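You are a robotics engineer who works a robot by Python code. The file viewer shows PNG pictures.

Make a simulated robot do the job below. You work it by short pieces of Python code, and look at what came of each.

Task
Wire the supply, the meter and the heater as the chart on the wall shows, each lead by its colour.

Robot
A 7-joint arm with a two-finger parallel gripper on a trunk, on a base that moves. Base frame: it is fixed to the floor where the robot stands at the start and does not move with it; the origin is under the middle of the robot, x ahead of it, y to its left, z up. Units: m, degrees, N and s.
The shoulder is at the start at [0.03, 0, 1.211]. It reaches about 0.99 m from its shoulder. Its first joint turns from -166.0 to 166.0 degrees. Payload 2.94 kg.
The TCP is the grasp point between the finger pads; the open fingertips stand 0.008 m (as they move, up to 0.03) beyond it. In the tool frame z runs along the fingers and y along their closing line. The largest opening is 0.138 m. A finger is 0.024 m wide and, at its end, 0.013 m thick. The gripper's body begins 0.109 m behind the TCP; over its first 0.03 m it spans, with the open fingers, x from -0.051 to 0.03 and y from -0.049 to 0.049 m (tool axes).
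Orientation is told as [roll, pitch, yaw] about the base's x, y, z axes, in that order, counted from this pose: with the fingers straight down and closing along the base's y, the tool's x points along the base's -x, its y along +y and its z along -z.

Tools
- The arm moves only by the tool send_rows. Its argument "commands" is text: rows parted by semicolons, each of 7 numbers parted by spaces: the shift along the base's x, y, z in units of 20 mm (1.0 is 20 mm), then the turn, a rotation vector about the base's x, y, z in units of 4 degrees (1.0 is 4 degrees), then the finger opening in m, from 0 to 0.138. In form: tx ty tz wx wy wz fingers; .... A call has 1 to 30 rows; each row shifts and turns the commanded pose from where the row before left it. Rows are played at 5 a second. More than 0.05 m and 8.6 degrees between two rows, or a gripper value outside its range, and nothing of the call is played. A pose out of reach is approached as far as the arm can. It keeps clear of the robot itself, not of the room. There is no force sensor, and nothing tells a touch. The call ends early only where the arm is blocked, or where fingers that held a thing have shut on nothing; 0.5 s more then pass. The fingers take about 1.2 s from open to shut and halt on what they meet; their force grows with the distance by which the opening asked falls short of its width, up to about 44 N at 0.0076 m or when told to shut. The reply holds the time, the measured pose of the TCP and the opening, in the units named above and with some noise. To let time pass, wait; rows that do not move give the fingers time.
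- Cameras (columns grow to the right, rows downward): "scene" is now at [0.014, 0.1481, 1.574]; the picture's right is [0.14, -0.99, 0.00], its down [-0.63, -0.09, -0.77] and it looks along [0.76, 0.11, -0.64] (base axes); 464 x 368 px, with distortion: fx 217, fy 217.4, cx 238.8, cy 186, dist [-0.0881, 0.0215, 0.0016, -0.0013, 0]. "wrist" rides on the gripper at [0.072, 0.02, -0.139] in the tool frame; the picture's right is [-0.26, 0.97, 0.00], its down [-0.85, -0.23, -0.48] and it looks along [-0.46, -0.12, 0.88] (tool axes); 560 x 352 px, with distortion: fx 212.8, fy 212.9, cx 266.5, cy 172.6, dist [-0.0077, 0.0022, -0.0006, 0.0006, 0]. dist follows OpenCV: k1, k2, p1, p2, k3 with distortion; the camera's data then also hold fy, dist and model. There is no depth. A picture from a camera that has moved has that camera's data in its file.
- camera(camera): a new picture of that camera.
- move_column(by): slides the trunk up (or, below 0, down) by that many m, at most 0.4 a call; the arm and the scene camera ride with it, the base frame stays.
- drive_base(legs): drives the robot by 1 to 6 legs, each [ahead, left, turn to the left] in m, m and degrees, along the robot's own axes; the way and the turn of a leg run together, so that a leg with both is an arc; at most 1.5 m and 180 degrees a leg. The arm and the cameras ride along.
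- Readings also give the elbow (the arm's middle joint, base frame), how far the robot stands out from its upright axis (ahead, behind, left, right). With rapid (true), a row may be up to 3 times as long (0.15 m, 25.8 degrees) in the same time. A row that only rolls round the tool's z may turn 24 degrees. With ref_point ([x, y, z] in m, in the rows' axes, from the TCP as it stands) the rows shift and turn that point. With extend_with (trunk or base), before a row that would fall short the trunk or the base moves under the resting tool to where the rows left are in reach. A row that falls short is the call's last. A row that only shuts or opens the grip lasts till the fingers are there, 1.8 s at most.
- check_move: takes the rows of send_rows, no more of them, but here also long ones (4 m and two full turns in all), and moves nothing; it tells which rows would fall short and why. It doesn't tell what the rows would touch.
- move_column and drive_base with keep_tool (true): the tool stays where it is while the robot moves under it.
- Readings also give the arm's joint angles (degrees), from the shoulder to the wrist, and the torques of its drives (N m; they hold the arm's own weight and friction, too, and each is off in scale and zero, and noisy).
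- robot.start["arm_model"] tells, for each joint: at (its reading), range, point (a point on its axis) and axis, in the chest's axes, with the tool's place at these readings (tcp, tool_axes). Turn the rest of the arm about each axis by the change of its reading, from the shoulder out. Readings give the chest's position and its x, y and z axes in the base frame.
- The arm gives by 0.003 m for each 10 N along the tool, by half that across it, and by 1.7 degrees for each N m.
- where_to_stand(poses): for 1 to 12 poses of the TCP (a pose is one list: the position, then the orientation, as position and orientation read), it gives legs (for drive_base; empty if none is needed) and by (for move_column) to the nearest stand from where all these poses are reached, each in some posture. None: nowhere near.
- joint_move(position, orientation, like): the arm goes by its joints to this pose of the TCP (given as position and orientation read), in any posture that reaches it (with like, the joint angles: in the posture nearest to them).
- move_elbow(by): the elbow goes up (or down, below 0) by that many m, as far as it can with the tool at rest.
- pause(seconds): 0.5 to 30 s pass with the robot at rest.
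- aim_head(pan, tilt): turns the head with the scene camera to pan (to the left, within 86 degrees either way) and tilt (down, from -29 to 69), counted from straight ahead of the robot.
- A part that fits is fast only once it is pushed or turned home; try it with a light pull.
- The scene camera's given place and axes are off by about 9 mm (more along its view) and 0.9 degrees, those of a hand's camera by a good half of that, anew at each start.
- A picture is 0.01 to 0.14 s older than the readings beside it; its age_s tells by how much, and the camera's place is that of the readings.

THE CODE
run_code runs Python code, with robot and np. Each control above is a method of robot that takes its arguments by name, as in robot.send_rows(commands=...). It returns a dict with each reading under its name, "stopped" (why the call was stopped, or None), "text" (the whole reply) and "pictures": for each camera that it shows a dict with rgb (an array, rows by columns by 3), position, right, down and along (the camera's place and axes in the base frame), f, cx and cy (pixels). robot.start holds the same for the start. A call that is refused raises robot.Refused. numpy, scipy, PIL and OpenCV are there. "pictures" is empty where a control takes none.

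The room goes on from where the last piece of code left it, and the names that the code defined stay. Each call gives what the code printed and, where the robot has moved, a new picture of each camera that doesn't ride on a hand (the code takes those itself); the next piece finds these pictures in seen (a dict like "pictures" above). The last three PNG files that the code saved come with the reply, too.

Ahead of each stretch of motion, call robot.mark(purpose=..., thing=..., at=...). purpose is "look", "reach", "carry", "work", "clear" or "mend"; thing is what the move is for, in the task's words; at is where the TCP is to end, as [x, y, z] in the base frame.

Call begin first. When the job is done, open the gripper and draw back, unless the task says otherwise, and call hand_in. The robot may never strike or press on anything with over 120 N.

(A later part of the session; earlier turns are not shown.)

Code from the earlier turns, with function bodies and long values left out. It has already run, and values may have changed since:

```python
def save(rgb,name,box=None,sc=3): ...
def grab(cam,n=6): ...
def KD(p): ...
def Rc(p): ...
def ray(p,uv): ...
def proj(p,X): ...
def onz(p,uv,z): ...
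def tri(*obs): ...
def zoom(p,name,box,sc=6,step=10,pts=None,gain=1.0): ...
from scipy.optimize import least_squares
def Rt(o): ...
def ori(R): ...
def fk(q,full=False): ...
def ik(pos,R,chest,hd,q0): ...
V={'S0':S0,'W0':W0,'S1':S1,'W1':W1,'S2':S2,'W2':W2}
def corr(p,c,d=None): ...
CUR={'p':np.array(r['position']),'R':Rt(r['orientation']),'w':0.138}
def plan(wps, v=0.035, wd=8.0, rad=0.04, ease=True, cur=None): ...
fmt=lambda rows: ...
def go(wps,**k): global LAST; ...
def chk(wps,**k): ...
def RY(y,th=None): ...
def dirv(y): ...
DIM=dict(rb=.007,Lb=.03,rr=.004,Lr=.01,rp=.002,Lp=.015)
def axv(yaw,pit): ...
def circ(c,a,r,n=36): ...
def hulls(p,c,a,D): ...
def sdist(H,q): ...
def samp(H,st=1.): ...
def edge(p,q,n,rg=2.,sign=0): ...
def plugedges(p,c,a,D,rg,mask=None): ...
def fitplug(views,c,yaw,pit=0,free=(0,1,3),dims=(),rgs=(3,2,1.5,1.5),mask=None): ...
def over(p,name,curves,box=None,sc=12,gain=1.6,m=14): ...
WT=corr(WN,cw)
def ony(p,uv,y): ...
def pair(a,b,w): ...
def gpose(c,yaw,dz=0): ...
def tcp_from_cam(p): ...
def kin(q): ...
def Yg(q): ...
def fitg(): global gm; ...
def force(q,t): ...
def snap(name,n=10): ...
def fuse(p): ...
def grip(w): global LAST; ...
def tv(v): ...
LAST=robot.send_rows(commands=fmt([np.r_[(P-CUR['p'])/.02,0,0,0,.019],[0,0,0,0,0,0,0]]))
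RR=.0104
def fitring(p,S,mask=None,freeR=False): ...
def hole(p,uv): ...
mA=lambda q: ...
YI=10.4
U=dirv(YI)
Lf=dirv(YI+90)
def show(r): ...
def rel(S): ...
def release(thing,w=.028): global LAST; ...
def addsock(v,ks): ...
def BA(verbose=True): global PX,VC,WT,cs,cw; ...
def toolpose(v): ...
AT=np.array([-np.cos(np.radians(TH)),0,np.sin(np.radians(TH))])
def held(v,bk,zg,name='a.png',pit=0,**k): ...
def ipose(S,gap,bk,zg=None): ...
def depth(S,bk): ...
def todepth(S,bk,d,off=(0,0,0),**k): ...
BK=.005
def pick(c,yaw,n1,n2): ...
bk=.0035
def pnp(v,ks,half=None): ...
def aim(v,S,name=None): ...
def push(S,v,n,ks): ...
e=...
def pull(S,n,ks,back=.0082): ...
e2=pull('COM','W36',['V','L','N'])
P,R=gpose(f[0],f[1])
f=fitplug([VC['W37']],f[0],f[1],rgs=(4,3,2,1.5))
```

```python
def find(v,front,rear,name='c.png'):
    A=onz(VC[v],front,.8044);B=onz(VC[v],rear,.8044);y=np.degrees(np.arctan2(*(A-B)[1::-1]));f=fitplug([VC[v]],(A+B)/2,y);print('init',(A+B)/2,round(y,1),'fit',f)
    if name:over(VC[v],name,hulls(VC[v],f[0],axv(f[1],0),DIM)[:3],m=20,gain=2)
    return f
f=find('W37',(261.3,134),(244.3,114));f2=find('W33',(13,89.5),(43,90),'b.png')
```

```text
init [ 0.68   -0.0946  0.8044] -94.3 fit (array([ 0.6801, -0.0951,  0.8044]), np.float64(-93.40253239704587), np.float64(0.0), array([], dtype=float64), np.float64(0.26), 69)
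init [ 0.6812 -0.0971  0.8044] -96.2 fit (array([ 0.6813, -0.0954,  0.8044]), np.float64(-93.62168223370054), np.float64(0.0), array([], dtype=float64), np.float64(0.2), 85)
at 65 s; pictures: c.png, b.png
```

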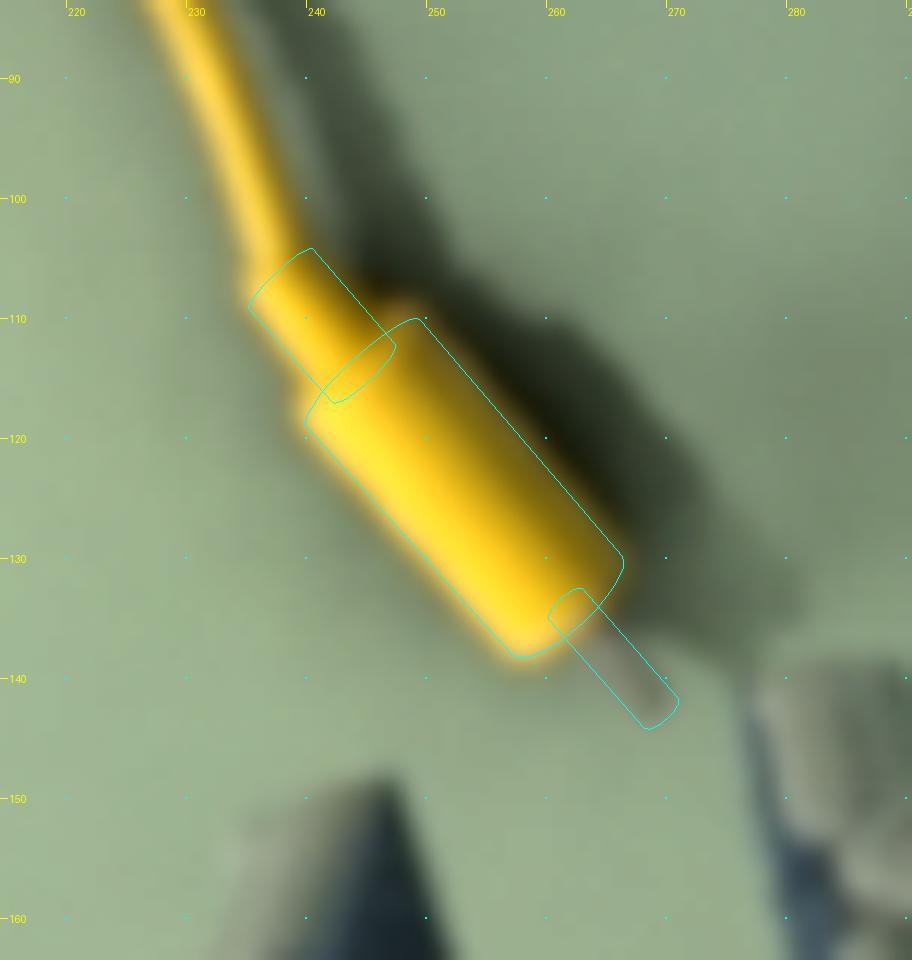

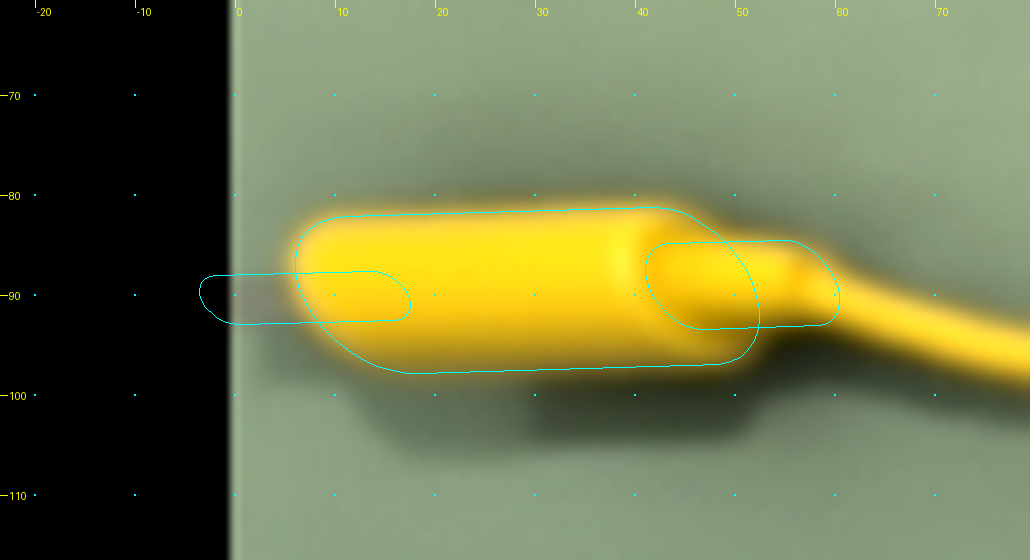

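```python
def pick(c,yaw,n1,n2,zc=.8285,close=True):
    P,R=gpose(c,yaw);P[2]=zc
    go([(P+[0,0,.016],R,.024),(P,R,.021)],v=.016,rad=.012);snap(n1,6)
    f=fitplug([VC[n1]],[c[0],c[1],.8044],yaw);T,Rtool=toolpose(n1);ct=Rtool.T@(f[0]-T);bk=ct[0]/AT[0];zg=ct[2]-bk*AT[2];print('in tool',ct,'bk',bk,'zg',zg,f[1:])
    assert abs(ct[1])<.004 and abs(bk-BK)<.004
    grip(0);snap(n2,6)
    return bk,zg
robot.mark(purpose='reach',thing='yellow lead, second plug',at=list(gpose([.6805,-.0952],-93.5)[0]))
bk,zg=pick([.6802,-.0952],-93.5,'W38','W39')
held('W38',bk,zg,'a.png');held('W39',bk,zg,'b.png')
```

```text
t 66.7 pos [0.6816, -0.0875, 0.8304] ori [0.0, -7.2, -93.4] w 0.0203 stopped None 
  q [-3.8, 49.9, -43.8, 90.6, 32.5, 51.6, 54.7] tau [-0.62, -23.41, -6.52, -7.83, 0.07, -0.22, -0.01] elbow [0.4434, 0.1363, 1.2769] 
  cmd [ 0.6807 -0.087   0.8285] [  0.   -7.  -93.5] err mm [ 0.9 -0.5  1.9]
  fk [ 0.6808 -0.088   0.8309] F(u,l,z) [-0.9 -0.3  0.9] lag(u,l,z) [ 0.8 -0.7  1.9] [-0.62 -0.12  0.72  0.16  0.14 -0.16 -0.01]
in tool [-0.0036  0.      0.0266] bk 0.0036561817182479486 zg 0.026146032271348735 (np.float64(-93.22731243962261), np.float64(0.0), array([], dtype=float64), np.float64(0.3), 60)
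t 67.4 pos [0.6805, -0.0875, 0.8293] ori [0.0, -7.3, -93.4] w 0.0128 stopped None 
  q [-3.8, 49.9, -43.8, 90.7, 32.5, 51.5, 54.7] tau [-0.42, -23.56, -6.74, -7.98, 0.05, -0.34, 0.02] elbow [0.4434, 0.1363, 1.2769] 
  cmd [ 0.6807 -0.087   0.8285] [  0.   -7.  -93.5] err mm [-0.2 -0.5  0.8]
  fk [ 0.6803 -0.0883  0.8303] F(u,l,z) [-1.1  0.1  0.7] lag(u,l,z) [-0.3 -0.5  0.8] [-0.42 -0.28  0.5   0.    0.12 -0.28  0.02]
at 67 s; pictures: scene, a.png, b.png
```

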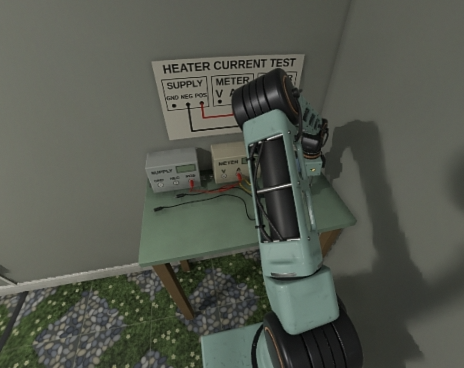

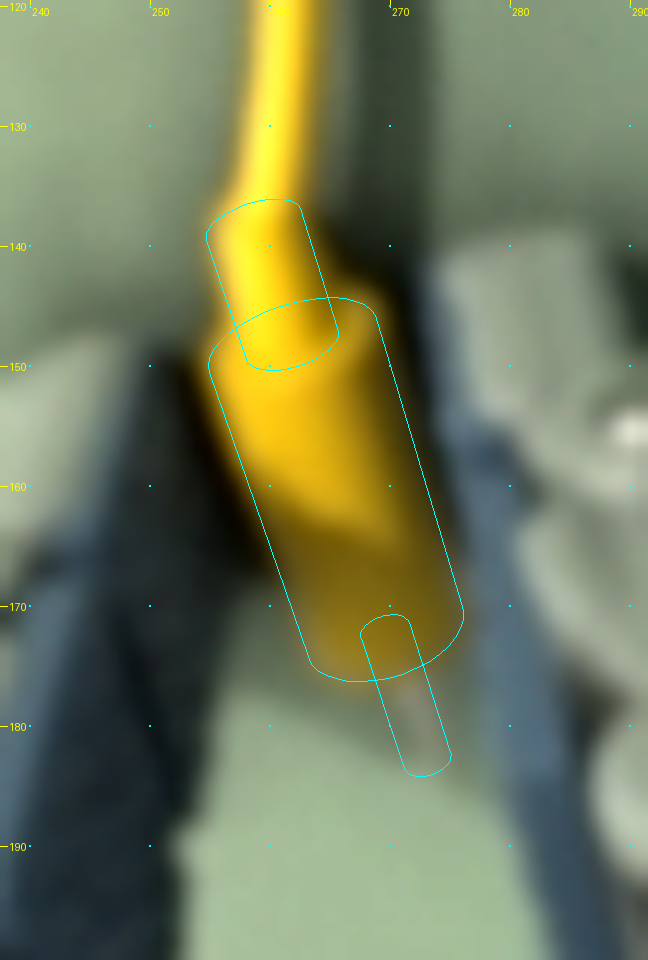

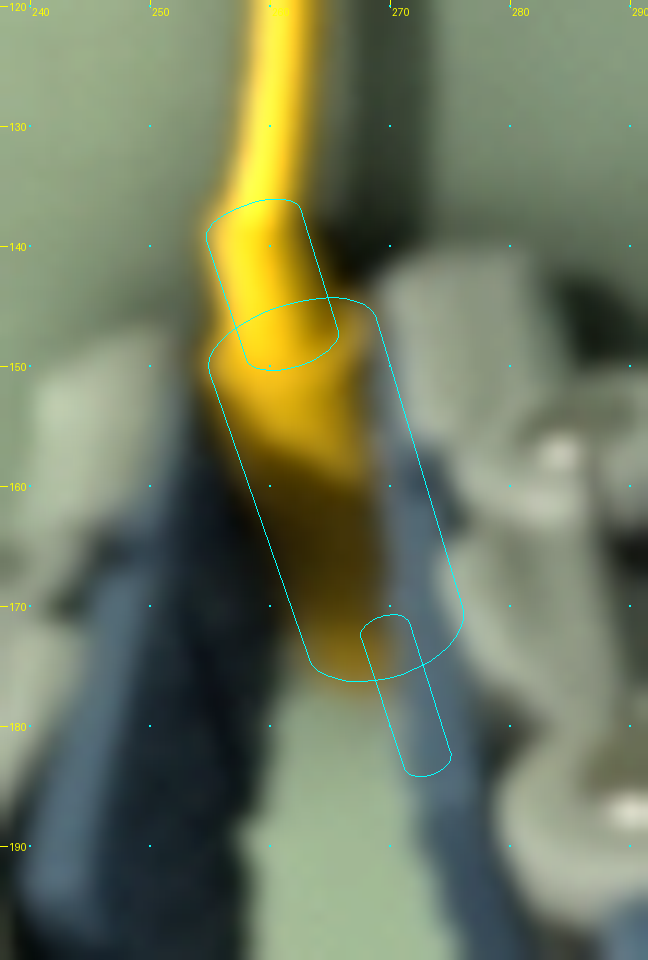

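```python
bk=.004;ZG=.0265
robot.mark(purpose='carry',thing='yellow lead, second plug, to heater L',at=list(ipose('L',0,bk)[0]))
P,R=ipose('L',.005,bk);P=P-[0,0,.001];p0=CUR['p'];print(P)
go([(p0+[0.004,.004,.035],RY(-80),0),(P-.028*U+[0,0,.005],RY(2),0),(P,R,0)],v=.022,rad=.025);snap('W40')
save(V['W40']['rgb'],'a.png',None,2)
aim('W40','L','c.png')
for k in('V','N'):print(k,fitring(VC['W40'],PX[k],freeR=True))
```

```text
[ 0.7689 -0.0443  0.8627]
t 70.9 pos [0.77, -0.045, 0.861] ori [-0.1, -7.3, 10.3] w 0.0128 stopped None 
  q [14.2, 46.5, -15.7, 76.3, 18.1, 52.8, -35.2] tau [0.13, -26.12, -1.81, -11.58, 0.06, -0.13, -0.04] elbow [0.4373, 0.0615, 1.285] 
  cmd [ 0.7689 -0.0443  0.8627] [-0.  -7.  10.4] err mm [ 1.1 -0.7 -1.7]
  fk [ 0.7692 -0.0453  0.8631] F(u,l,z) [-0.8 -0.1  0.4] lag(u,l,z) [ 0.9 -0.9 -1.7] [ 0.13  0.74  0.71 -1.31  0.01 -0.04 -0.04]
socket from tip (u,l,z) mm [4.4 0.6 1.9]
numpy/_core/fromnumeric.py:3860: RuntimeWarning: Mean of empty slice.
  return _methods._mean(a, axis=axis, dtype=dtype,
numpy/_core/_methods.py:144: RuntimeWarning: invalid value encountered in scalar divide
  ret = ret.dtype.type(ret / rcount)
V (array([595.5494, 114.0713]), array([ 0. ,  0. , 10.4]), np.float64(nan), 0)
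N (array([201.7153, 204.8717]), array([ 2.17,  1.21, 10.67]), np.float64(0.14), 77)
at 71 s; pictures: scene, a.png, c.png
```

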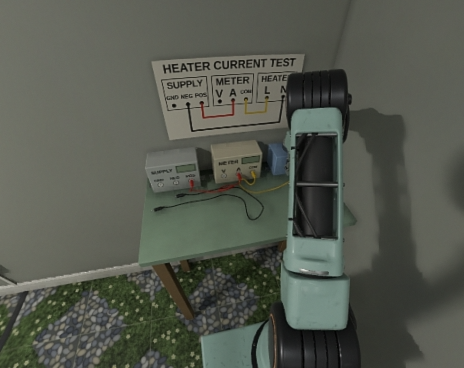

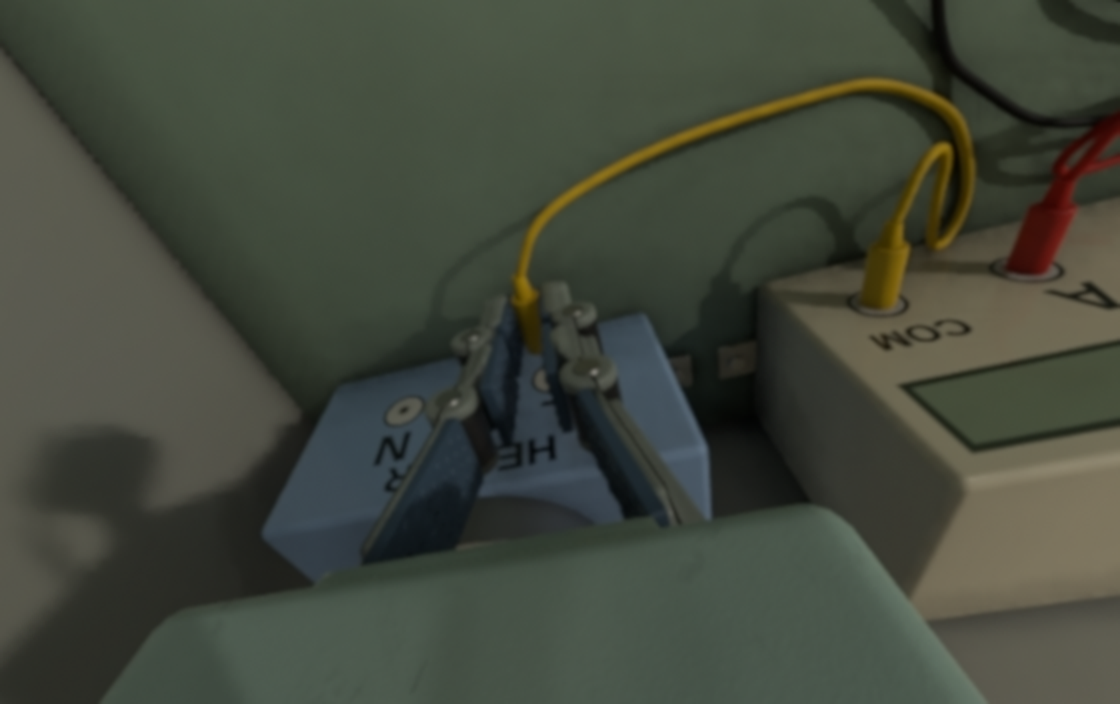

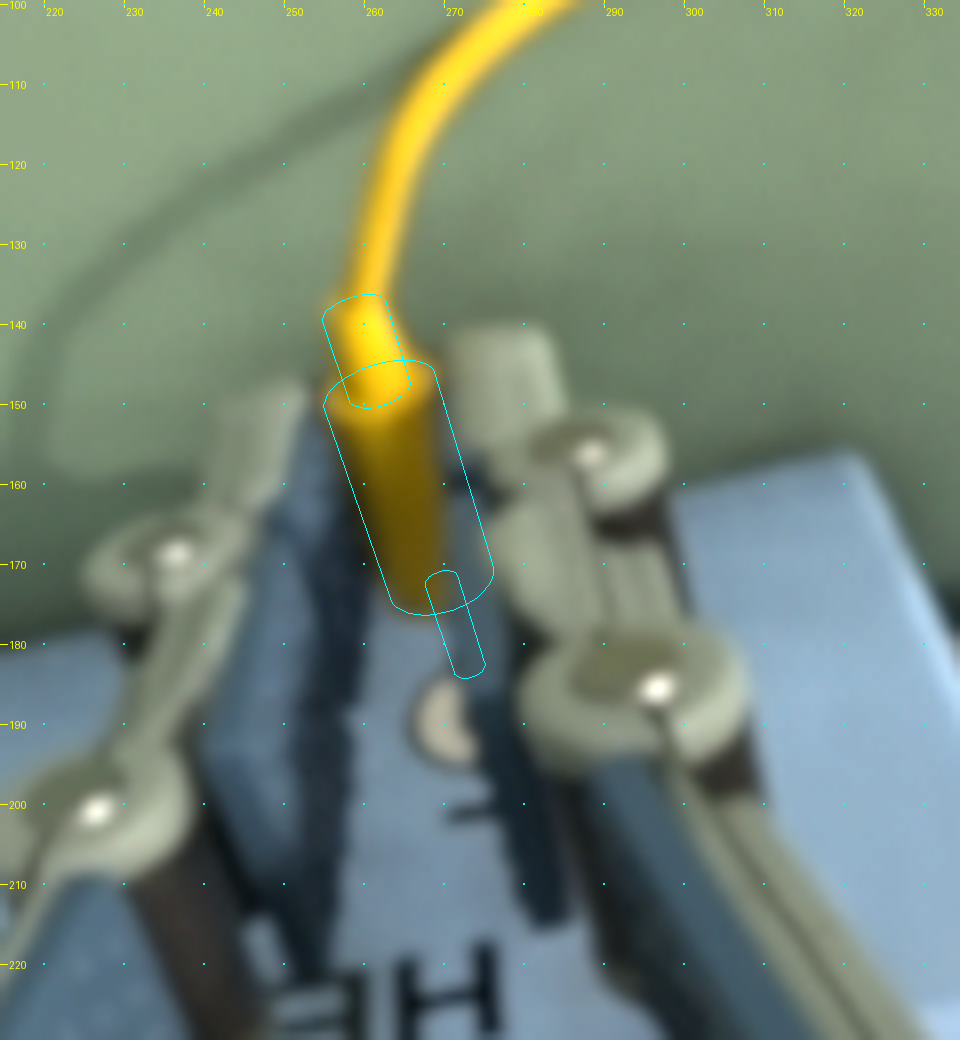

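```python
PLUGGED={'A','POS','COM'}
def obs_sock(v,k,half=False):
    global RR
    p=VC[v]
    if half or k in PLUGGED:
        RR=.01065 if k in'LN' else .01045
        if half:m=mA
        else:
            H=hulls(p,PX[k]-.0135*U,U,DIM)[0];m=lambda q:sdist(H,q)>2.8
        uv=fitring(p,PX[k],m)[0]+[0,-.3];RR=.0104;return uv
    f=fitring(p,PX[k],freeR=True);h=hole(V[v],f[0]);return h if np.abs(h-f[0]).max()<1 else f[0]+[0,-.3]
def pnp(v,ks,half=None):
    base=corr(V[v],cw);ob={}
    for it in range(3):
        for k in ks: ob[k]=obs_sock(v,k)
        if half: ob[half]=obs_sock(v,half,True)
        sg={k:.25 if k==half or k in PLUGGED else .15 for k in ob}
        def f(d):
            q=corr(base,np.zeros(6),d);return np.r_[np.concatenate([(proj(q,PX[k])-ob[k])/sg[k] for k in ob]),d[:3]/.002,d[3:]/.0017]
        r=least_squares(f,np.zeros(6),x_scale=.001,loss='soft_l1');VC[v]=corr(base,np.zeros(6),r.x)
    print('pnp',r.x,{k:(proj(VC[v],PX[k])-ob[k]).round(2).tolist() for k in ob});T,R_=toolpose(v);d=T-CUR['p'];print('  T',T,ori(R_),'minus cmd (u,l,z)',np.round([d@U*1e3,d@Lf*1e3,d[2]*1e3],1),'raw',V[v]['raw'][0]);return ob
ob=pnp('W40',['N','COM','A'],'L');aim('W40','L')
for v in('W28','W29','W37','W38'):print(v,fitring(VC[v],PX['N'],freeR=True))
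```

```text
pnp [-0.0011 -0.0013  0.0009  0.0006  0.0002  0.0004] {'N': [0.04, 0.02], 'COM': [-0.09, 0.08], 'A': [0.11, -0.03], 'L': [-0.17, -0.12]}
  T [ 0.7683 -0.0462  0.8625] [-0.089  -7.3187 10.3484] minus cmd (u,l,z) [-0.9 -1.8 -0.2] raw [ 0.7683 -0.0451  0.863 ]
socket from tip (u,l,z) mm [5.8 1.4 1. ]
W28 (array([383.6376,  98.8013]), array([-2.19, -3.07, 11.26]), np.float64(0.22), 86)
W29 (array([416.8752, 113.9383]), array([ 1.11,  0.69, 10.64]), np.float64(0.15), 111)
W37 (array([420.9063,  34.6775]), array([-0.55, -1.63, 10.85]), np.float64(0.2), 105)
W38 (array([458.2744, 153.4282]), array([ 0.59,  0.32, 10.66]), np.float64(0.1), 107)
at 71 s; pictures: none, as the robot has not moved
```

```python
robot.mark(purpose='work',thing='yellow plug into heater L',at=list(ipose('L',-.0133,bk)[0]))
go([(CUR['p']+.0042*U+.0016*Lf+[0,0,.001],RY(YI),0)],v=.004,ease=False);snap('W41',8)
pnp('W41',['N','COM','A'],'L');e=aim('W41','L')
```

```text
t 71.6 pos [0.7743, -0.0424, 0.8639] ori [-0.1, -7.2, 10.4] w 0.0128 stopped None 
  q [13.9, 47.0, -15.8, 75.0, 17.9, 53.7, -34.7] tau [-0.13, -26.22, -1.94, -11.22, 0.16, -0.23, 0.02] elbow [0.4402, 0.0614, 1.2797] 
  cmd [ 0.7728 -0.0419  0.8637] [-0.  -7.  10.4] err mm [ 1.5 -0.5  0.2]
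  fk [ 0.7734 -0.0427  0.8649] F(u,l,z) [-1.2 -0.1  0.9] lag(u,l,z) [ 1.4 -0.7  0.2] [-0.13  0.83  0.6  -0.89  0.11 -0.14  0.02]
pnp [-0.0014 -0.0014 -0.0001  0.0005  0.0003  0.0006] {'N': [0.05, 0.02], 'COM': [-0.13, 0.07], 'A': [0.13, -0.05], 'L': [-0.19, -0.08]}
  T [ 0.7725 -0.0439  0.8638] [-0.0477 -7.1602 10.4486] minus cmd (u,l,z) [-0.6 -1.9  0.1] raw [ 0.7732 -0.0431  0.8639]
socket from tip (u,l,z) mm [ 1.3 -0.2 -0.2]
at 72 s; pictures: scene
```

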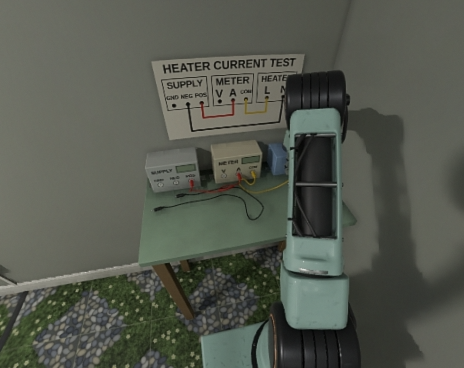

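```python
def push(S,e,n1,n2,ks,off=(0,0)):
    go([(CUR['p']+(e[0]+.0055)*U+off[0]*Lf+[0,0,off[1]],RY(YI),0)],v=.004,ease=False);snap(n1,5);pnp(n1,ks);e=aim(n1,S,'c.png')
    if e[0]<-.002:
        go([(CUR['p']+.0135*U,RY(YI),0)],v=.007,ease=False);snap(n2,5);pnp(n2,ks);e=aim(n2,S,'c.png')
    return e
e=push('L',e,'W42','W43',['N','COM','A'],(.0002,0))
```

```text
t 72.3 pos [0.7783, -0.0418, 0.8632] ori [0.1, -6.8, 10.3] w 0.0128 stopped None 
  q [13.9, 48.0, -15.8, 73.1, 17.8, 54.9, -34.1] tau [-0.77, -29.14, -1.29, -13.02, 0.47, -1.59, -0.01] elbow [0.4417, 0.0616, 1.2771] 
  cmd [ 0.7794 -0.0405  0.8637] [-0.  -7.  10.4] err mm [-1.1 -1.3 -0.5]
  fk [ 0.7784 -0.0418  0.8648] F(u,l,z) [-5.9  1.  -0.7] lag(u,l,z) [-1.3 -1.1 -0.5] [-0.77 -1.78  1.26 -2.63  0.43 -1.51 -0.01]
pnp [-0.0013 -0.001   0.0005 -0.0002  0.0001  0.0016] {'N': [0.02, 0.03], 'COM': [-0.21, -0.02], 'A': [0.12, -0.06]}
  T [ 0.7772 -0.0428  0.8638] [ 0.0034 -6.7785 10.3875] minus cmd (u,l,z) [-2.6 -1.9  0.1] raw [ 0.7788 -0.0424  0.8637]
socket from tip (u,l,z) mm [-3.3 -0.3  0. ]
t 73.1 pos [0.7885, -0.04, 0.8643] ori [0.0, -6.3, 10.3] w 0.0128 stopped None 
  q [13.9, 50.0, -15.8, 69.2, 17.5, 57.2, -33.1] tau [-2.01, -31.63, -0.36, -17.81, 1.01, -3.95, 0.02] elbow [0.4506, 0.0623, 1.2675] 
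  cmd [ 0.7927 -0.0381  0.8637] [-0.  -7.  10.4] err mm [-4.2 -1.9  0.6]
  fk [ 0.7889 -0.0387  0.8644] F(u,l,z) [-15.1   3.1  -1.4] lag(u,l,z) [-4.4 -1.1  0.6] [-2.01 -3.67  2.2  -7.29  0.97 -3.87  0.02]
pnp [-0.001  -0.0008 -0.0002  0.0004  0.0002  0.0008] {'N': [0.02, 0.0], 'COM': [-0.38, 0.02], 'A': [0.18, -0.04]}
  T [ 0.7872 -0.041   0.8641] [ 0.0549 -6.2185 10.4244] minus cmd (u,l,z) [-5.9 -1.9  0.4] raw [ 0.7877 -0.0408  0.8645]
socket from tip (u,l,z) mm [-13.2  -0.4   0. ]
at 73 s; pictures: scene, c.png
```

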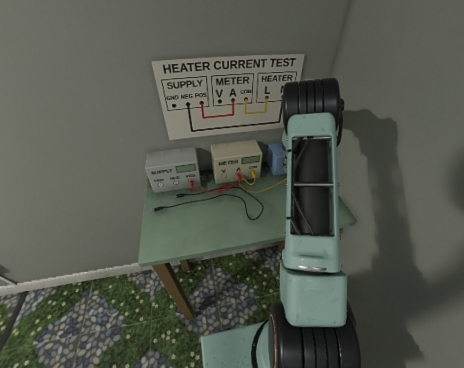

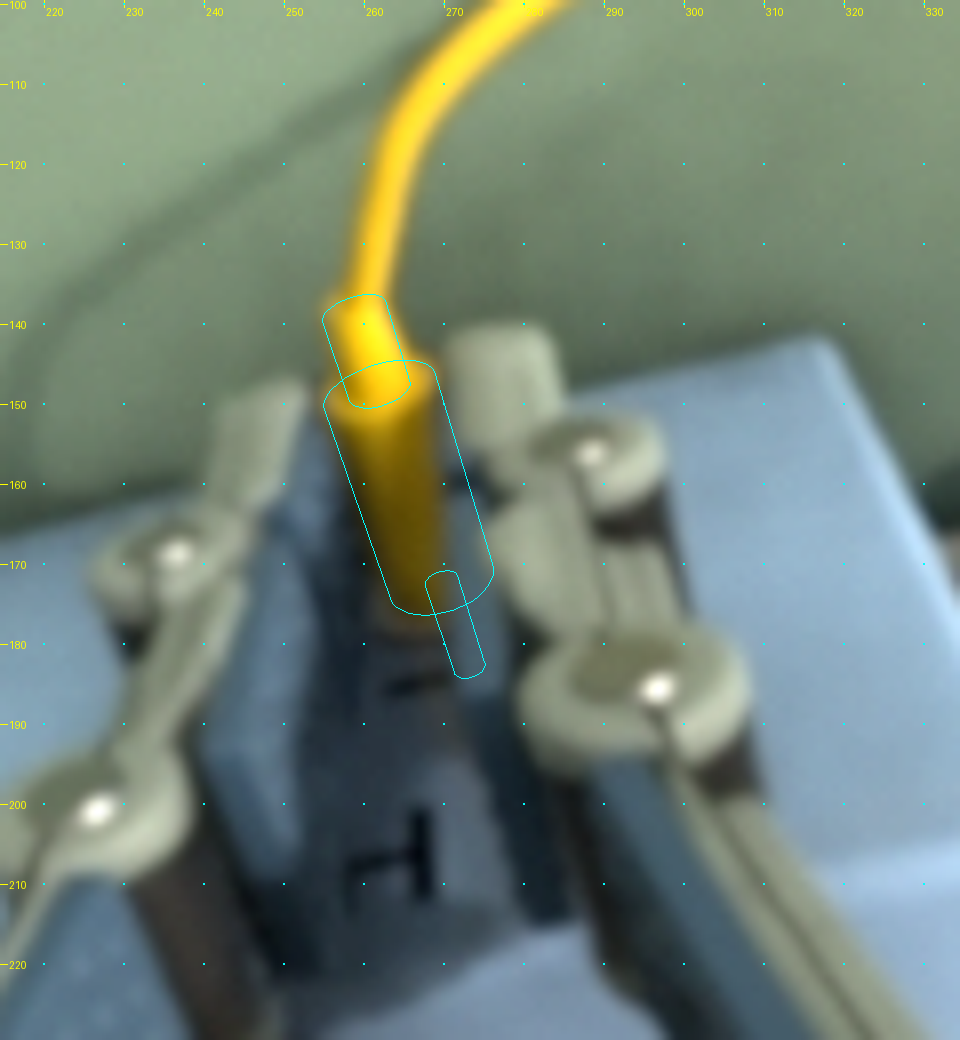

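```python
e2=pull('L','W44',['N','COM','A'],.0073);print(fitring(VC['W43'],PX['N'])[0],fitring(VC['W44'],PX['N'])[0])
snap('S44',12)
zoom(V['S44'],'a.png',(140,160,300,230),7,gain=1.6,pts=proj(VC['S44'],[PX[k] for k in('GND','NEG','V')]))
zoom(V['W27'],'b.png',(225,0,355,175),6,gain=1.8)
f=find('W27',(296.6,41),(292.5,56));print('from panel',(PX['NEG']-f[0])@U,'left of POS',(f[0]-PX['POS'])@Lf)
```

```text
t 73.5 pos [0.7881, -0.04, 0.8639] ori [-0.1, -7.0, 10.4] w 0.0128 stopped None 
  q [13.9, 49.2, -15.7, 70.9, 17.7, 55.7, -33.4] tau [-0.86, -30.78, -2.0, -13.17, 0.3, -0.13, -0.01] elbow [0.4473, 0.0636, 1.2708] 
  cmd [ 0.7855 -0.0394  0.8637] [-0.  -7.  10.4] err mm [ 2.6 -0.6  0.2]
  fk [ 0.7881 -0.0418  0.8631] F(u,l,z) [-0.6 -1.1 -5.4] lag(u,l,z) [ 2.5 -1.1  0.2] [-0.86 -3.06  0.54 -2.7   0.26 -0.04 -0.01]
pnp [-0.0012 -0.001   0.0001  0.0006  0.0002  0.0002] {'N': [0.01, -0.01], 'COM': [-0.23, 0.02], 'A': [0.15, -0.0]}
  T [ 0.7869 -0.041   0.8636] [-0.062  -6.9908 10.4262] minus cmd (u,l,z) [ 1.1 -1.8 -0.1] raw [ 0.7884 -0.0402  0.8628]
socket from tip (u,l,z) mm [-13.3  -0.3   0.1]
[192.0131 191.5079] [192.0592 191.4154]
init [0.6859 0.4034 0.8044] 104.8 fit (array([0.6851, 0.4019, 0.8044]), np.float64(106.1193743262335), np.float64(0.0), array([], dtype=float64), np.float64(0.13), 37)
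from panel 0.040942225325639424 left of POS 0.05336840338078534
at 73 s; pictures: scene, a.png, b.png, c.png
```

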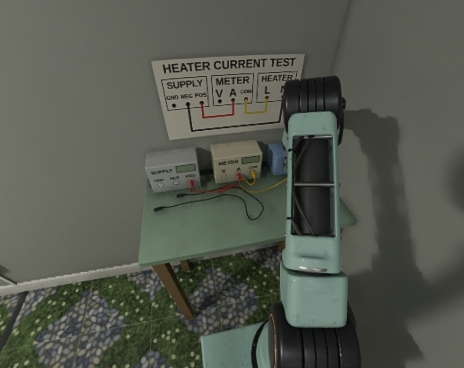

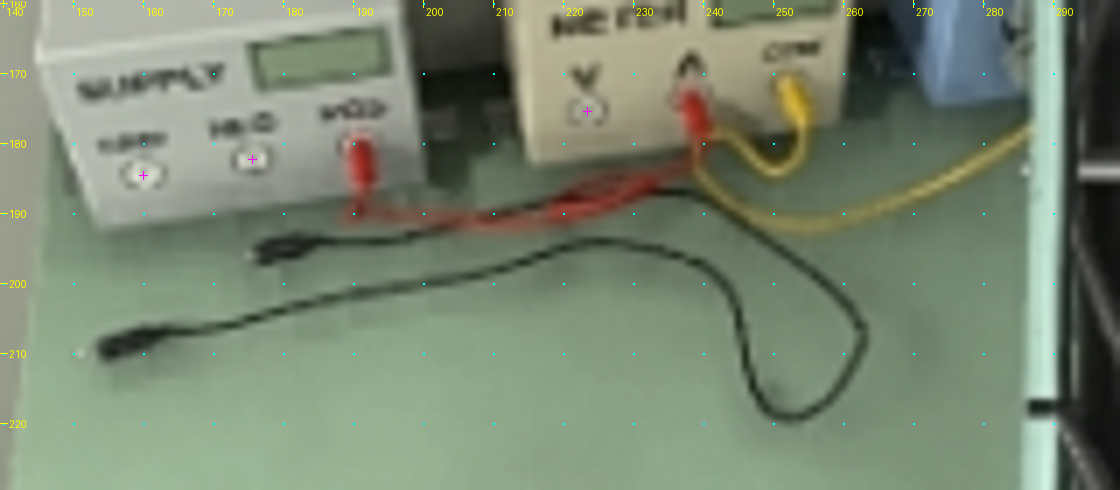

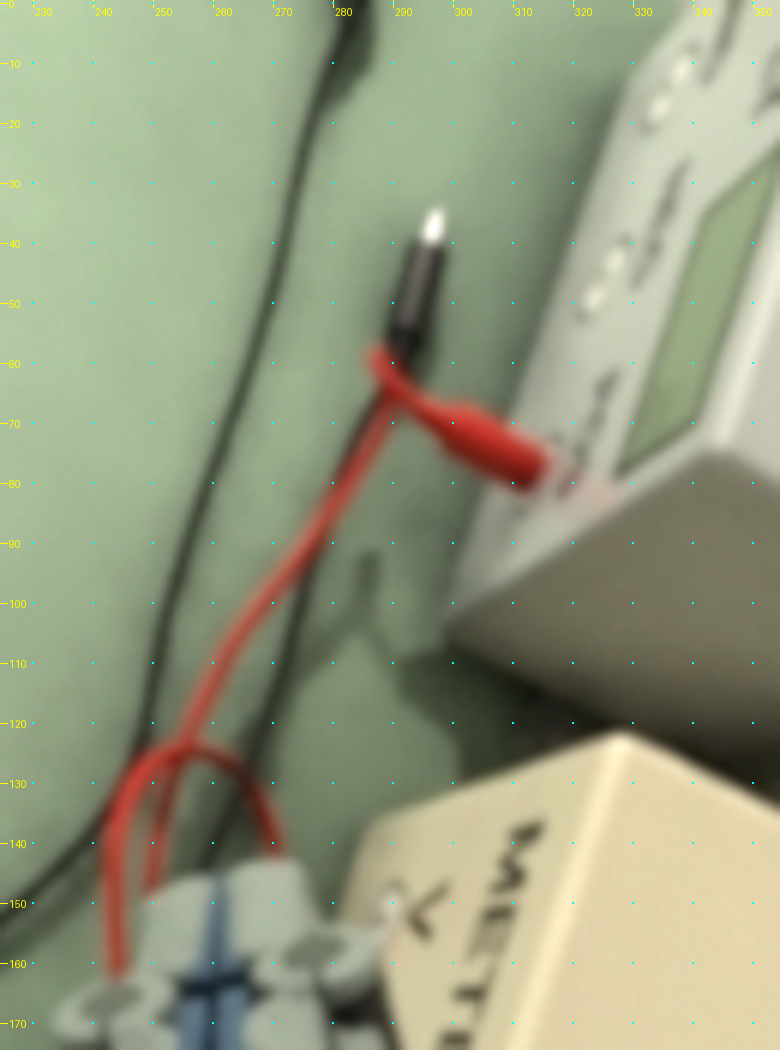

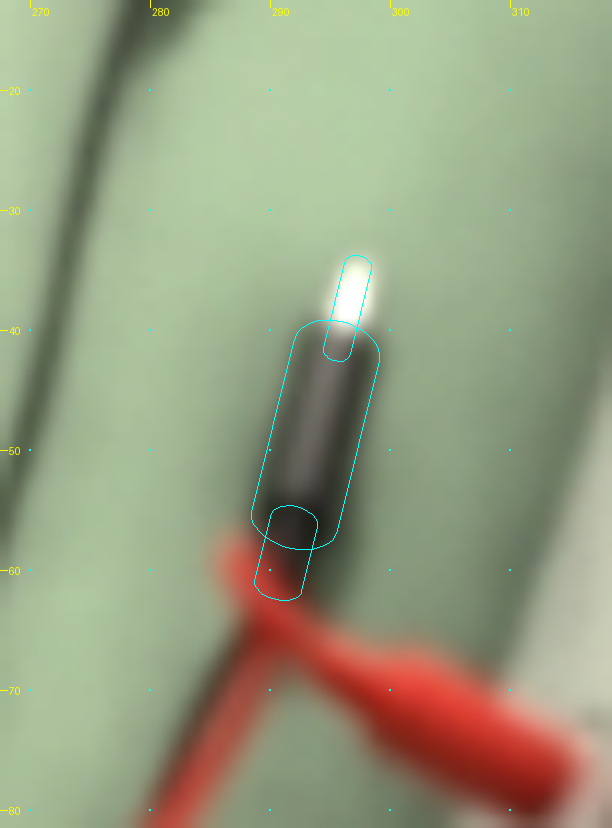

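```python
e2=pull('L','W45',['N','COM','A'],.0014);print(fitring(VC['W45'],PX['N'])[0])
UP=PX['NEG']@U
def onpanel(v,uv):
    o,d=ray(VC[v],uv);return o+d*(UP-o@U)/(d@U)
print('supply top',onpanel('W21',(523,253)),onpanel('W22',(540,231)),onpanel('W22',(420,247)),onpanel('W27',(345,75.5)),'bottom',onpanel('W22',(413,137)))
for uv in[(170,205.5),(178,203.5),(186,201.8),(200,199.5)]:
    X=onz(VC['S44'],uv,.8002);print('b1 strand',X,UP-X@U,(X-PX['POS'])@Lf)
for uv in[(273,32),(269.5,50),(264,68)]:
    X=onz(VC['W27'],uv,.8002);print('b1 strand',X,UP-X@U,(X-PX['POS'])@Lf)
X=tri((VC['S44'],(188.3,190.5)),(VC['W27'],(287,58.5)))[0];print('red kink',X,UP-X@U,(X-PX['POS'])@Lf)
print('b2',onz(VC['S44'],(179.5,195.2),.8044),'b1',onz(VC['S44'],(157,208.7),.8044))
# outer outline of the +y finger at 0.0256 opening, on its near face
for uv in[(305,155),(320,180),(340,230),(355,258)]:
    o,d=ray(WT,uv);print(o+d*(.012-o[0])/d[0])
```

```text
t 73.9 pos [0.7881, -0.04, 0.8639] ori [-0.1, -7.1, 10.4] w 0.0128 stopped None 
  q [13.9, 49.0, -15.6, 71.1, 17.7, 55.5, -33.5] tau [1.08, -30.95, -3.28, -12.37, -0.08, 0.95, -0.01] elbow [0.4486, 0.0619, 1.2733] 
  cmd [ 0.7841 -0.0396  0.8637] [-0.  -7.  10.4] err mm [ 4.  -0.4  0.2]
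  fk [ 0.7886 -0.0413  0.8637] F(u,l,z) [ 4.3 -1.  -7.6] lag(u,l,z) [ 3.9 -1.1  0.2] [ 1.08 -3.27 -0.76 -1.9  -0.13  1.04 -0.01]
pnp [-0.0012 -0.0011  0.      0.0002  0.0002  0.0001] {'N': [0.0, -0.0], 'COM': [-0.11, -0.02], 'A': [0.08, 0.01]}
  T [ 0.787  -0.0411  0.8635] [-0.0861 -7.0749 10.4267] minus cmd (u,l,z) [ 2.6 -1.9 -0.2] raw [ 0.7883 -0.0402  0.8627]
socket from tip (u,l,z) mm [-13.4  -0.2   0.1]
[192.111  191.3957]
supply top [0.7077 0.5054 0.9271] [0.7077 0.5053 0.9274] [0.7191 0.4432 0.9243] [0.7417 0.3204 0.9338] bottom [0.7077 0.5054 0.8042]
b1 strand [0.6376 0.43   0.8002] 0.08253604227512845 0.08956050628381024
b1 strand [0.6467 0.4012 0.8002] 0.07880964504484544 0.05958079555751371
b1 strand [0.6544 0.3718 0.8002] 0.07656015876102151 0.02929419108434182
b1 strand [0.6646 0.3193 0.8002] 0.07603481557261449 -0.02419568172897732
b1 strand [0.6406 0.4043 0.8002] 0.08426481057104529 0.06374369405710595
b1 strand [0.6514 0.3739 0.8002] 0.07918559840675887 0.031890509449575236
b1 strand [0.6592 0.3415 0.8002] 0.07731091449251415 -0.0013979070879130899
red kink [0.6817 0.3606 0.8328] 0.051718623796276786 0.013414218521168845
b2 [0.6855 0.4007 0.8044] b1 [0.6199 0.4742 0.8044]
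[ 0.012   0.0325 -0.0149]
[ 0.012   0.0353 -0.05  ]
[ 0.012   0.0348 -0.0877]
[ 0.012   0.0358 -0.1009]
at 74 s; pictures: scene
```

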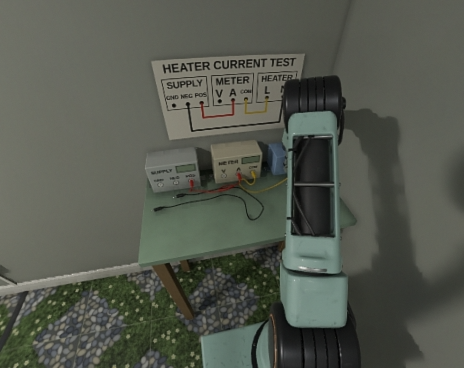

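```python
PLUGGED.add('L')
release('yellow plug in heater L',.025)
cb=np.array([.6853,.4014,.8044]);P,R=gpose(cb,105);P=P-.0035*U
robot.mark(purpose='reach',thing='black lead, first plug',at=list(P))
wps=[(CUR['p']-.005*U+[0,0,.045],RY(YI),.025),([.725,.06,.93],RY(30),.025),([.67,.33,.92],RY(92),.025),(P-.008*U+[0,0,.045],R,.025)]
chk(wps,v=.04,rad=.025)
go(wps,v=.04,rad=.025);snap('W46');snap('S46',6)
save(V['W46']['rgb'],'a.png',None,2);zoom(V['S46'],'b.png',(135,110,335,270),5,gain=1.4)
f=fitplug([VC['W46']],cb,105,rgs=(4,3,2,1.5));print(f)
over(VC['W46'],'c.png',hulls(VC['W46'],f[0],axv(f[1],0),DIM)[:3],m=25,gain=2)
```

```text
w 0.0256
15 every row is in reach
t 78.0 pos [0.6763, 0.3913, 0.8782] ori [0.0, -7.2, 105.2] w 0.0256 stopped None 
  q [-11.1, 44.1, 9.3, 77.0, 0.6, 57.8, -77.9] tau [-0.17, -26.47, 2.63, -10.58, 0.26, -0.16, -0.02] elbow [0.4104, 0.1978, 1.2947] 
  cmd [0.6761 0.3914 0.8747] [  0.  -7. 105.] err mm [ 0.2 -0.1  3.5]
  fk [0.6757 0.3913 0.878 ] F(u,l,z) [-0.2 -1.1  0.2] lag(u,l,z) [ 0.2 -0.1  3.5] [-0.17  0.09  1.1  -0.16  0.17 -0.14 -0.02]
(array([0.6852, 0.4015, 0.8044]), np.float64(106.89885960935746), np.float64(0.0), array([], dtype=float64), np.float64(0.15), 52)
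at 78 s; pictures: scene, a.png, b.png, c.png
```

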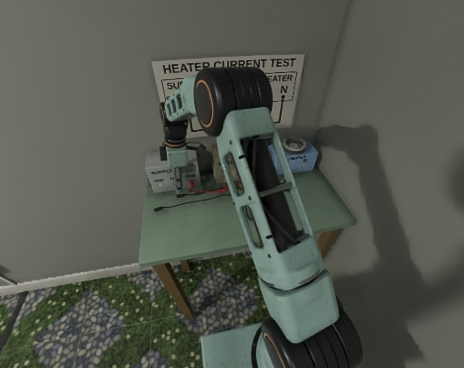

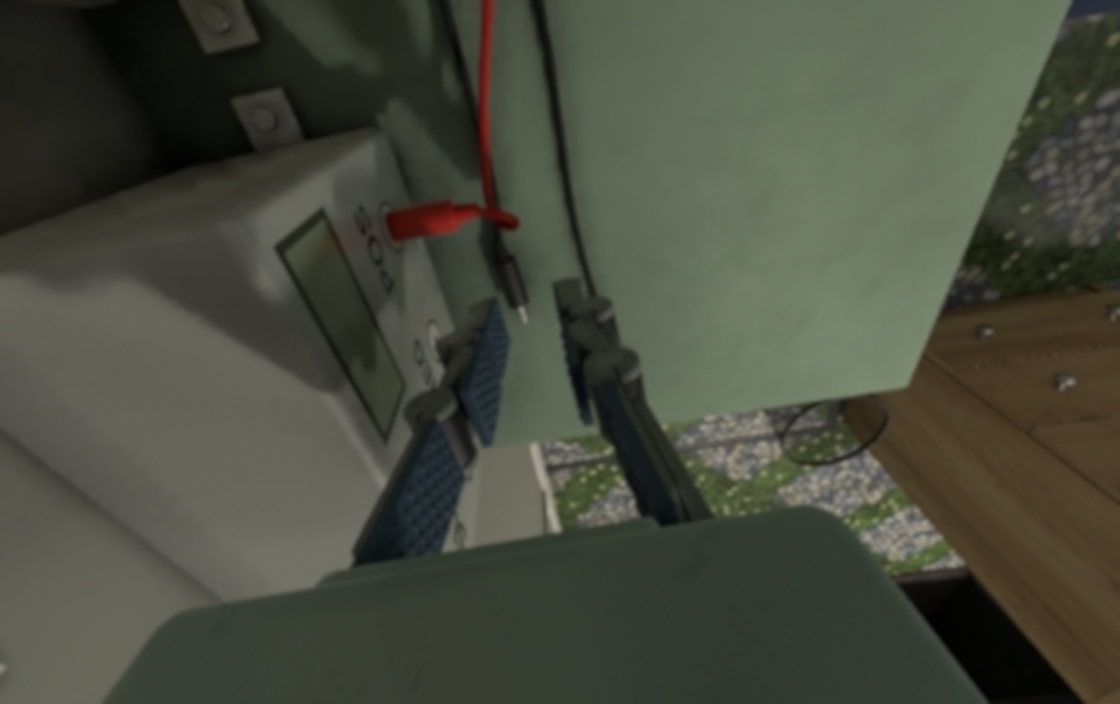

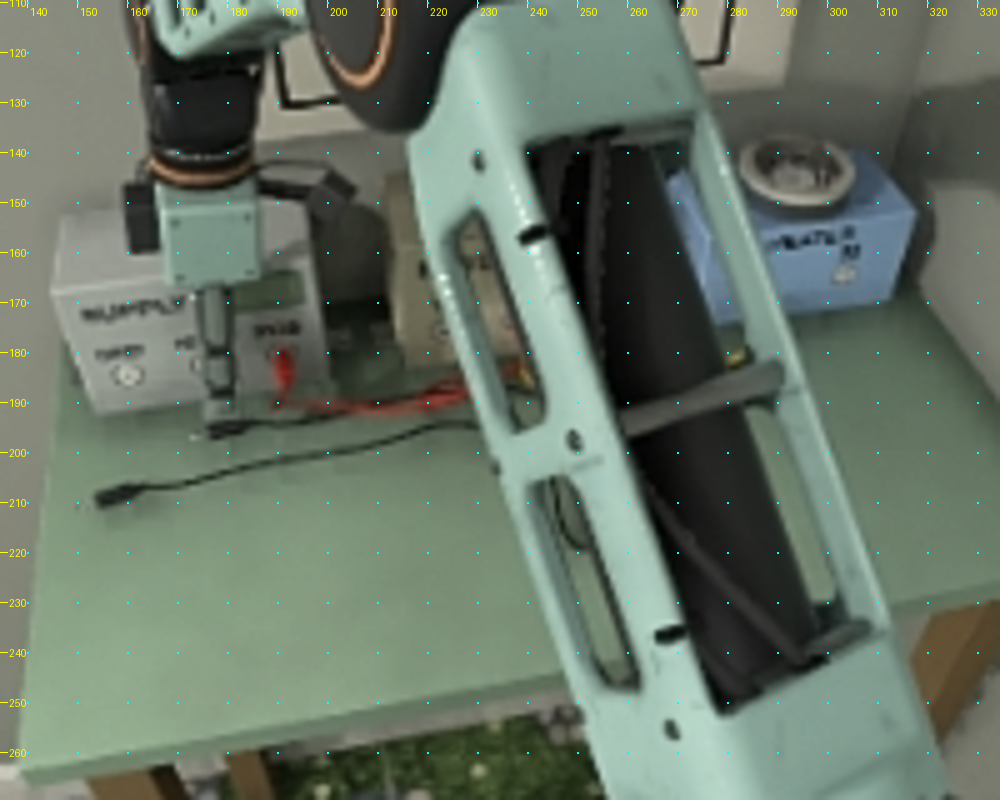

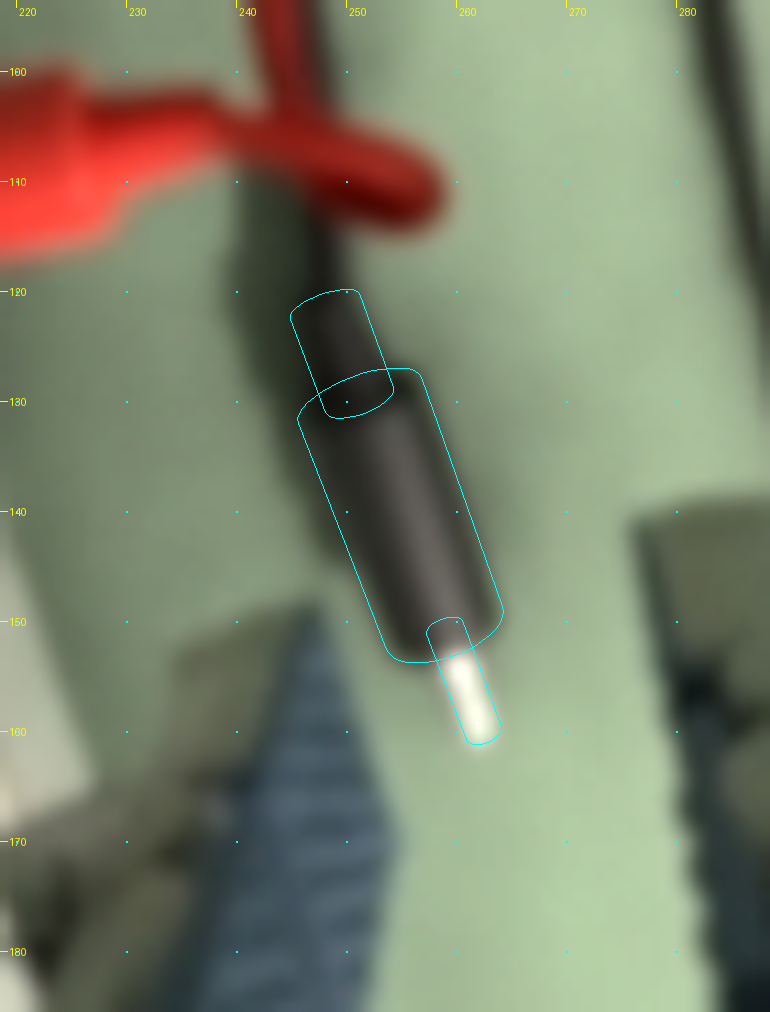

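```python
cb=f[0];P,R=gpose(cb,106);P=P-.0025*U;P[2]=.8275
go([(P+[0,0,.02],R,.025),(P,R,.025)],v=.014,rad=.012);snap('W47',8)
f=fitplug([VC['W47']],cb,106);T,Rtool=toolpose('W47');ct=Rtool.T@(f[0]-T);bk=ct[0]/AT[0];zg=ct[2]-bk*AT[2];print('in tool',ct,'bk',bk,'zg',zg,f,V['W47']['raw'][0])
over(VC['W47'],'c.png',hulls(VC['W47'],f[0],axv(f[1],0),DIM)[:3],m=25,gain=2.5);save(V['W47']['rgb'],'a.png',None,2)
```

```text
t 79.2 pos [0.6845, 0.393, 0.8302] ori [0.1, -7.1, 106.2] w 0.0252 stopped None 
  q [-10.9, 49.3, 9.4, 75.7, -0.2, 54.2, -79.3] tau [0.68, -24.02, 1.53, -9.21, -0.01, -0.44, -0.05] elbow [0.4306, 0.201, 1.2693] 
  cmd [0.685  0.3931 0.8275] [  0.  -7. 106.] err mm [-0.5 -0.1  2.7]
  fk [0.6843 0.3925 0.8313] F(u,l,z) [-1.7 -0.5  5.9] lag(u,l,z) [-0.5 -0.   2.7] [ 0.68  3.38 -0.15  0.83 -0.09 -0.42 -0.05]
in tool [-0.0057 -0.0029  0.0272] bk 0.005742290928992042 zg 0.026465457018520027 (array([0.6846, 0.4019, 0.8044]), np.float64(106.23707253486839), np.float64(0.0), array([], dtype=float64), np.float64(0.19), 55) [0.6842 0.3914 0.8317]
at 79 s; pictures: scene, c.png, a.png
```

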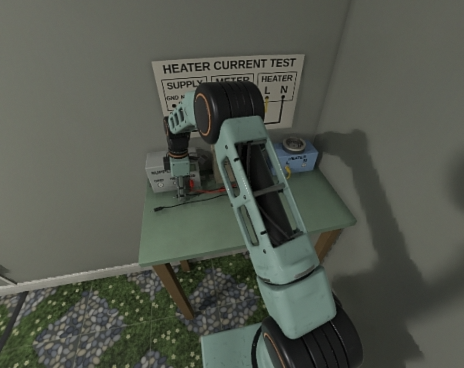

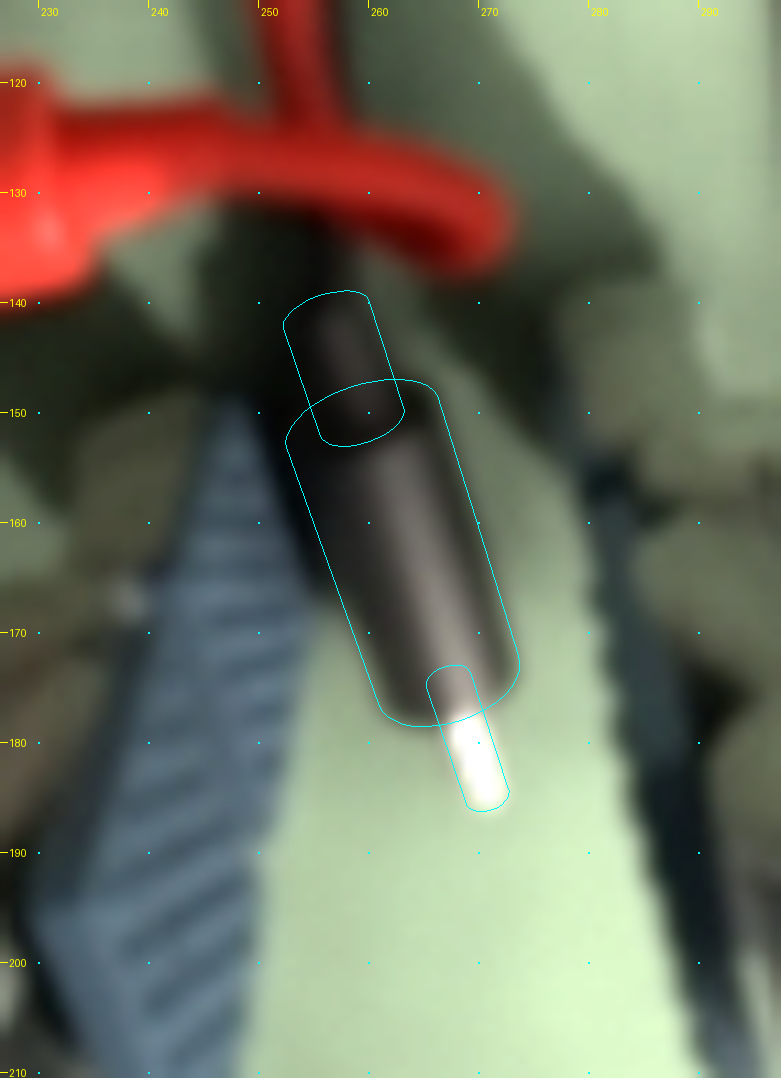

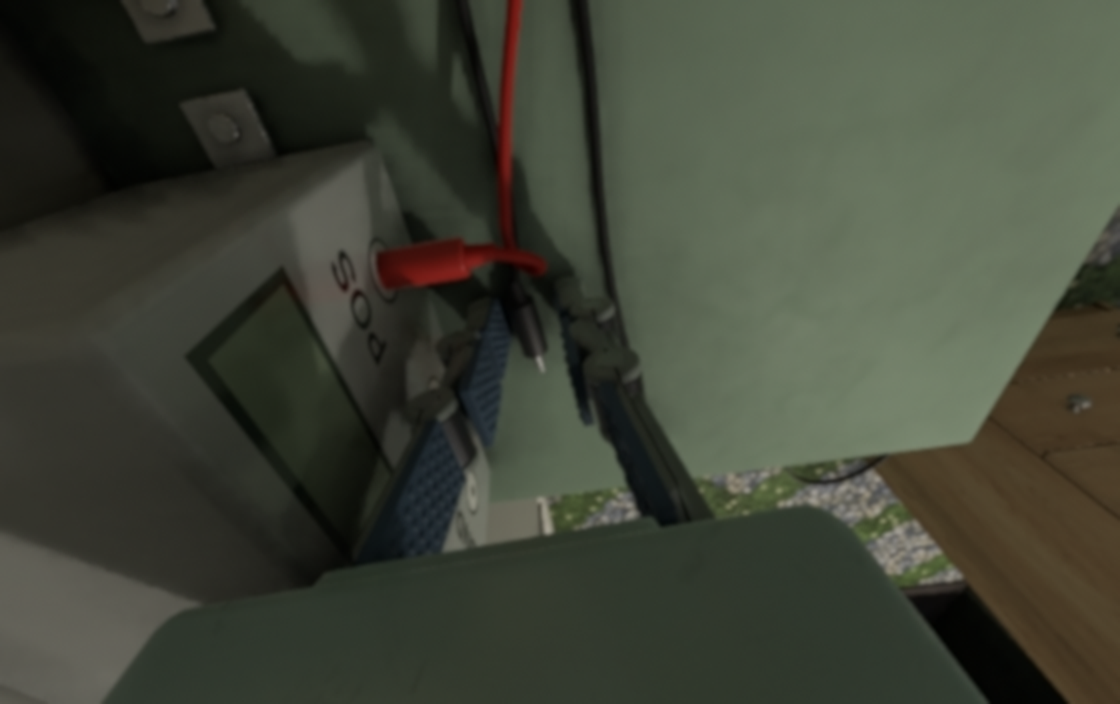

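```python
grip(0);snap('W48',6);held('W48',bk,zg,'b.png')
assert .0115<LAST['width']<.014
bk=.0057;ZG=.0265
robot.mark(purpose='carry',thing='black lead, first plug, to supply NEG',at=list(ipose('NEG',0,bk)[0]))
P,R=ipose('NEG',.006,bk);P=P-[0,0,.0015];p0=CUR['p'];print(P)
go([(p0-.006*U+.012*Lf+[0,0,.016],RY(98),0),(p0-.018*U+.022*Lf+[0,0,.032],RY(55),0),(P-.012*U+.002*Lf,RY(14),0),(P,R,0)],v=.014,rad=.012);snap('W49')
save(V['W49']['rgb'],'a.png',None,2)
pnp('W49',['GND','V'],'NEG');e=aim('W49','NEG','c.png')
```

```text
t 80.2 pos [0.6847, 0.3904, 0.8287] ori [0.0, -7.1, 106.2] w 0.0128 stopped None 
  q [-10.7, 49.2, 9.5, 76.1, -0.2, 53.8, -79.5] tau [-0.56, -26.46, 2.53, -9.99, 0.25, -0.19, 0.02] elbow [0.4306, 0.201, 1.2693] 
  cmd [0.685  0.3931 0.8275] [  0.  -7. 106.] err mm [-0.3 -2.7  1.2]
  fk [0.6842 0.3914 0.8302] F(u,l,z) [-0.4 -1.3  1.5] lag(u,l,z) [-0.8 -2.6  1.2] [-0.56  0.88  0.84  0.02  0.17 -0.17  0.02]
[0.6832 0.4088 0.8622]
t 83.5 pos [0.6834, 0.4064, 0.8641] ori [0.1, -7.0, 10.5] w 0.0128 stopped None 
  q [-33.6, 44.6, -18.3, 80.2, 13.4, 50.8, 12.5] tau [-0.44, -25.15, -2.65, -10.79, 0.05, -0.16, 0.04] elbow [0.3655, 0.2735, 1.2936] 
  cmd [0.6832 0.4088 0.8622] [-0.  -7.  10.4] err mm [ 0.2 -2.4  1.9]
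  fk [0.6842 0.4059 0.8637] F(u,l,z) [-0.5 -0.7  0.9] lag(u,l,z) [-0.3 -2.4  1.9] [-0.44  0.91  0.29 -0.72  0.07 -0.06  0.04]
pnp [-0.0002 -0.     -0.0003  0.0004  0.0001 -0.0002] {'GND': [0.01, -0.01], 'V': [0.0, -0.02], 'NEG': [-0.05, 0.08]}
  T [0.6832 0.4065 0.8639] [ 0.1065 -6.9505 10.5736] minus cmd (u,l,z) [-0.5 -2.2  1.7] raw [0.6833 0.4069 0.8647]
socket from tip (u,l,z) mm [ 6.5  1.6 -0.2]
at 83 s; pictures: scene, b.png, a.png, c.png
```

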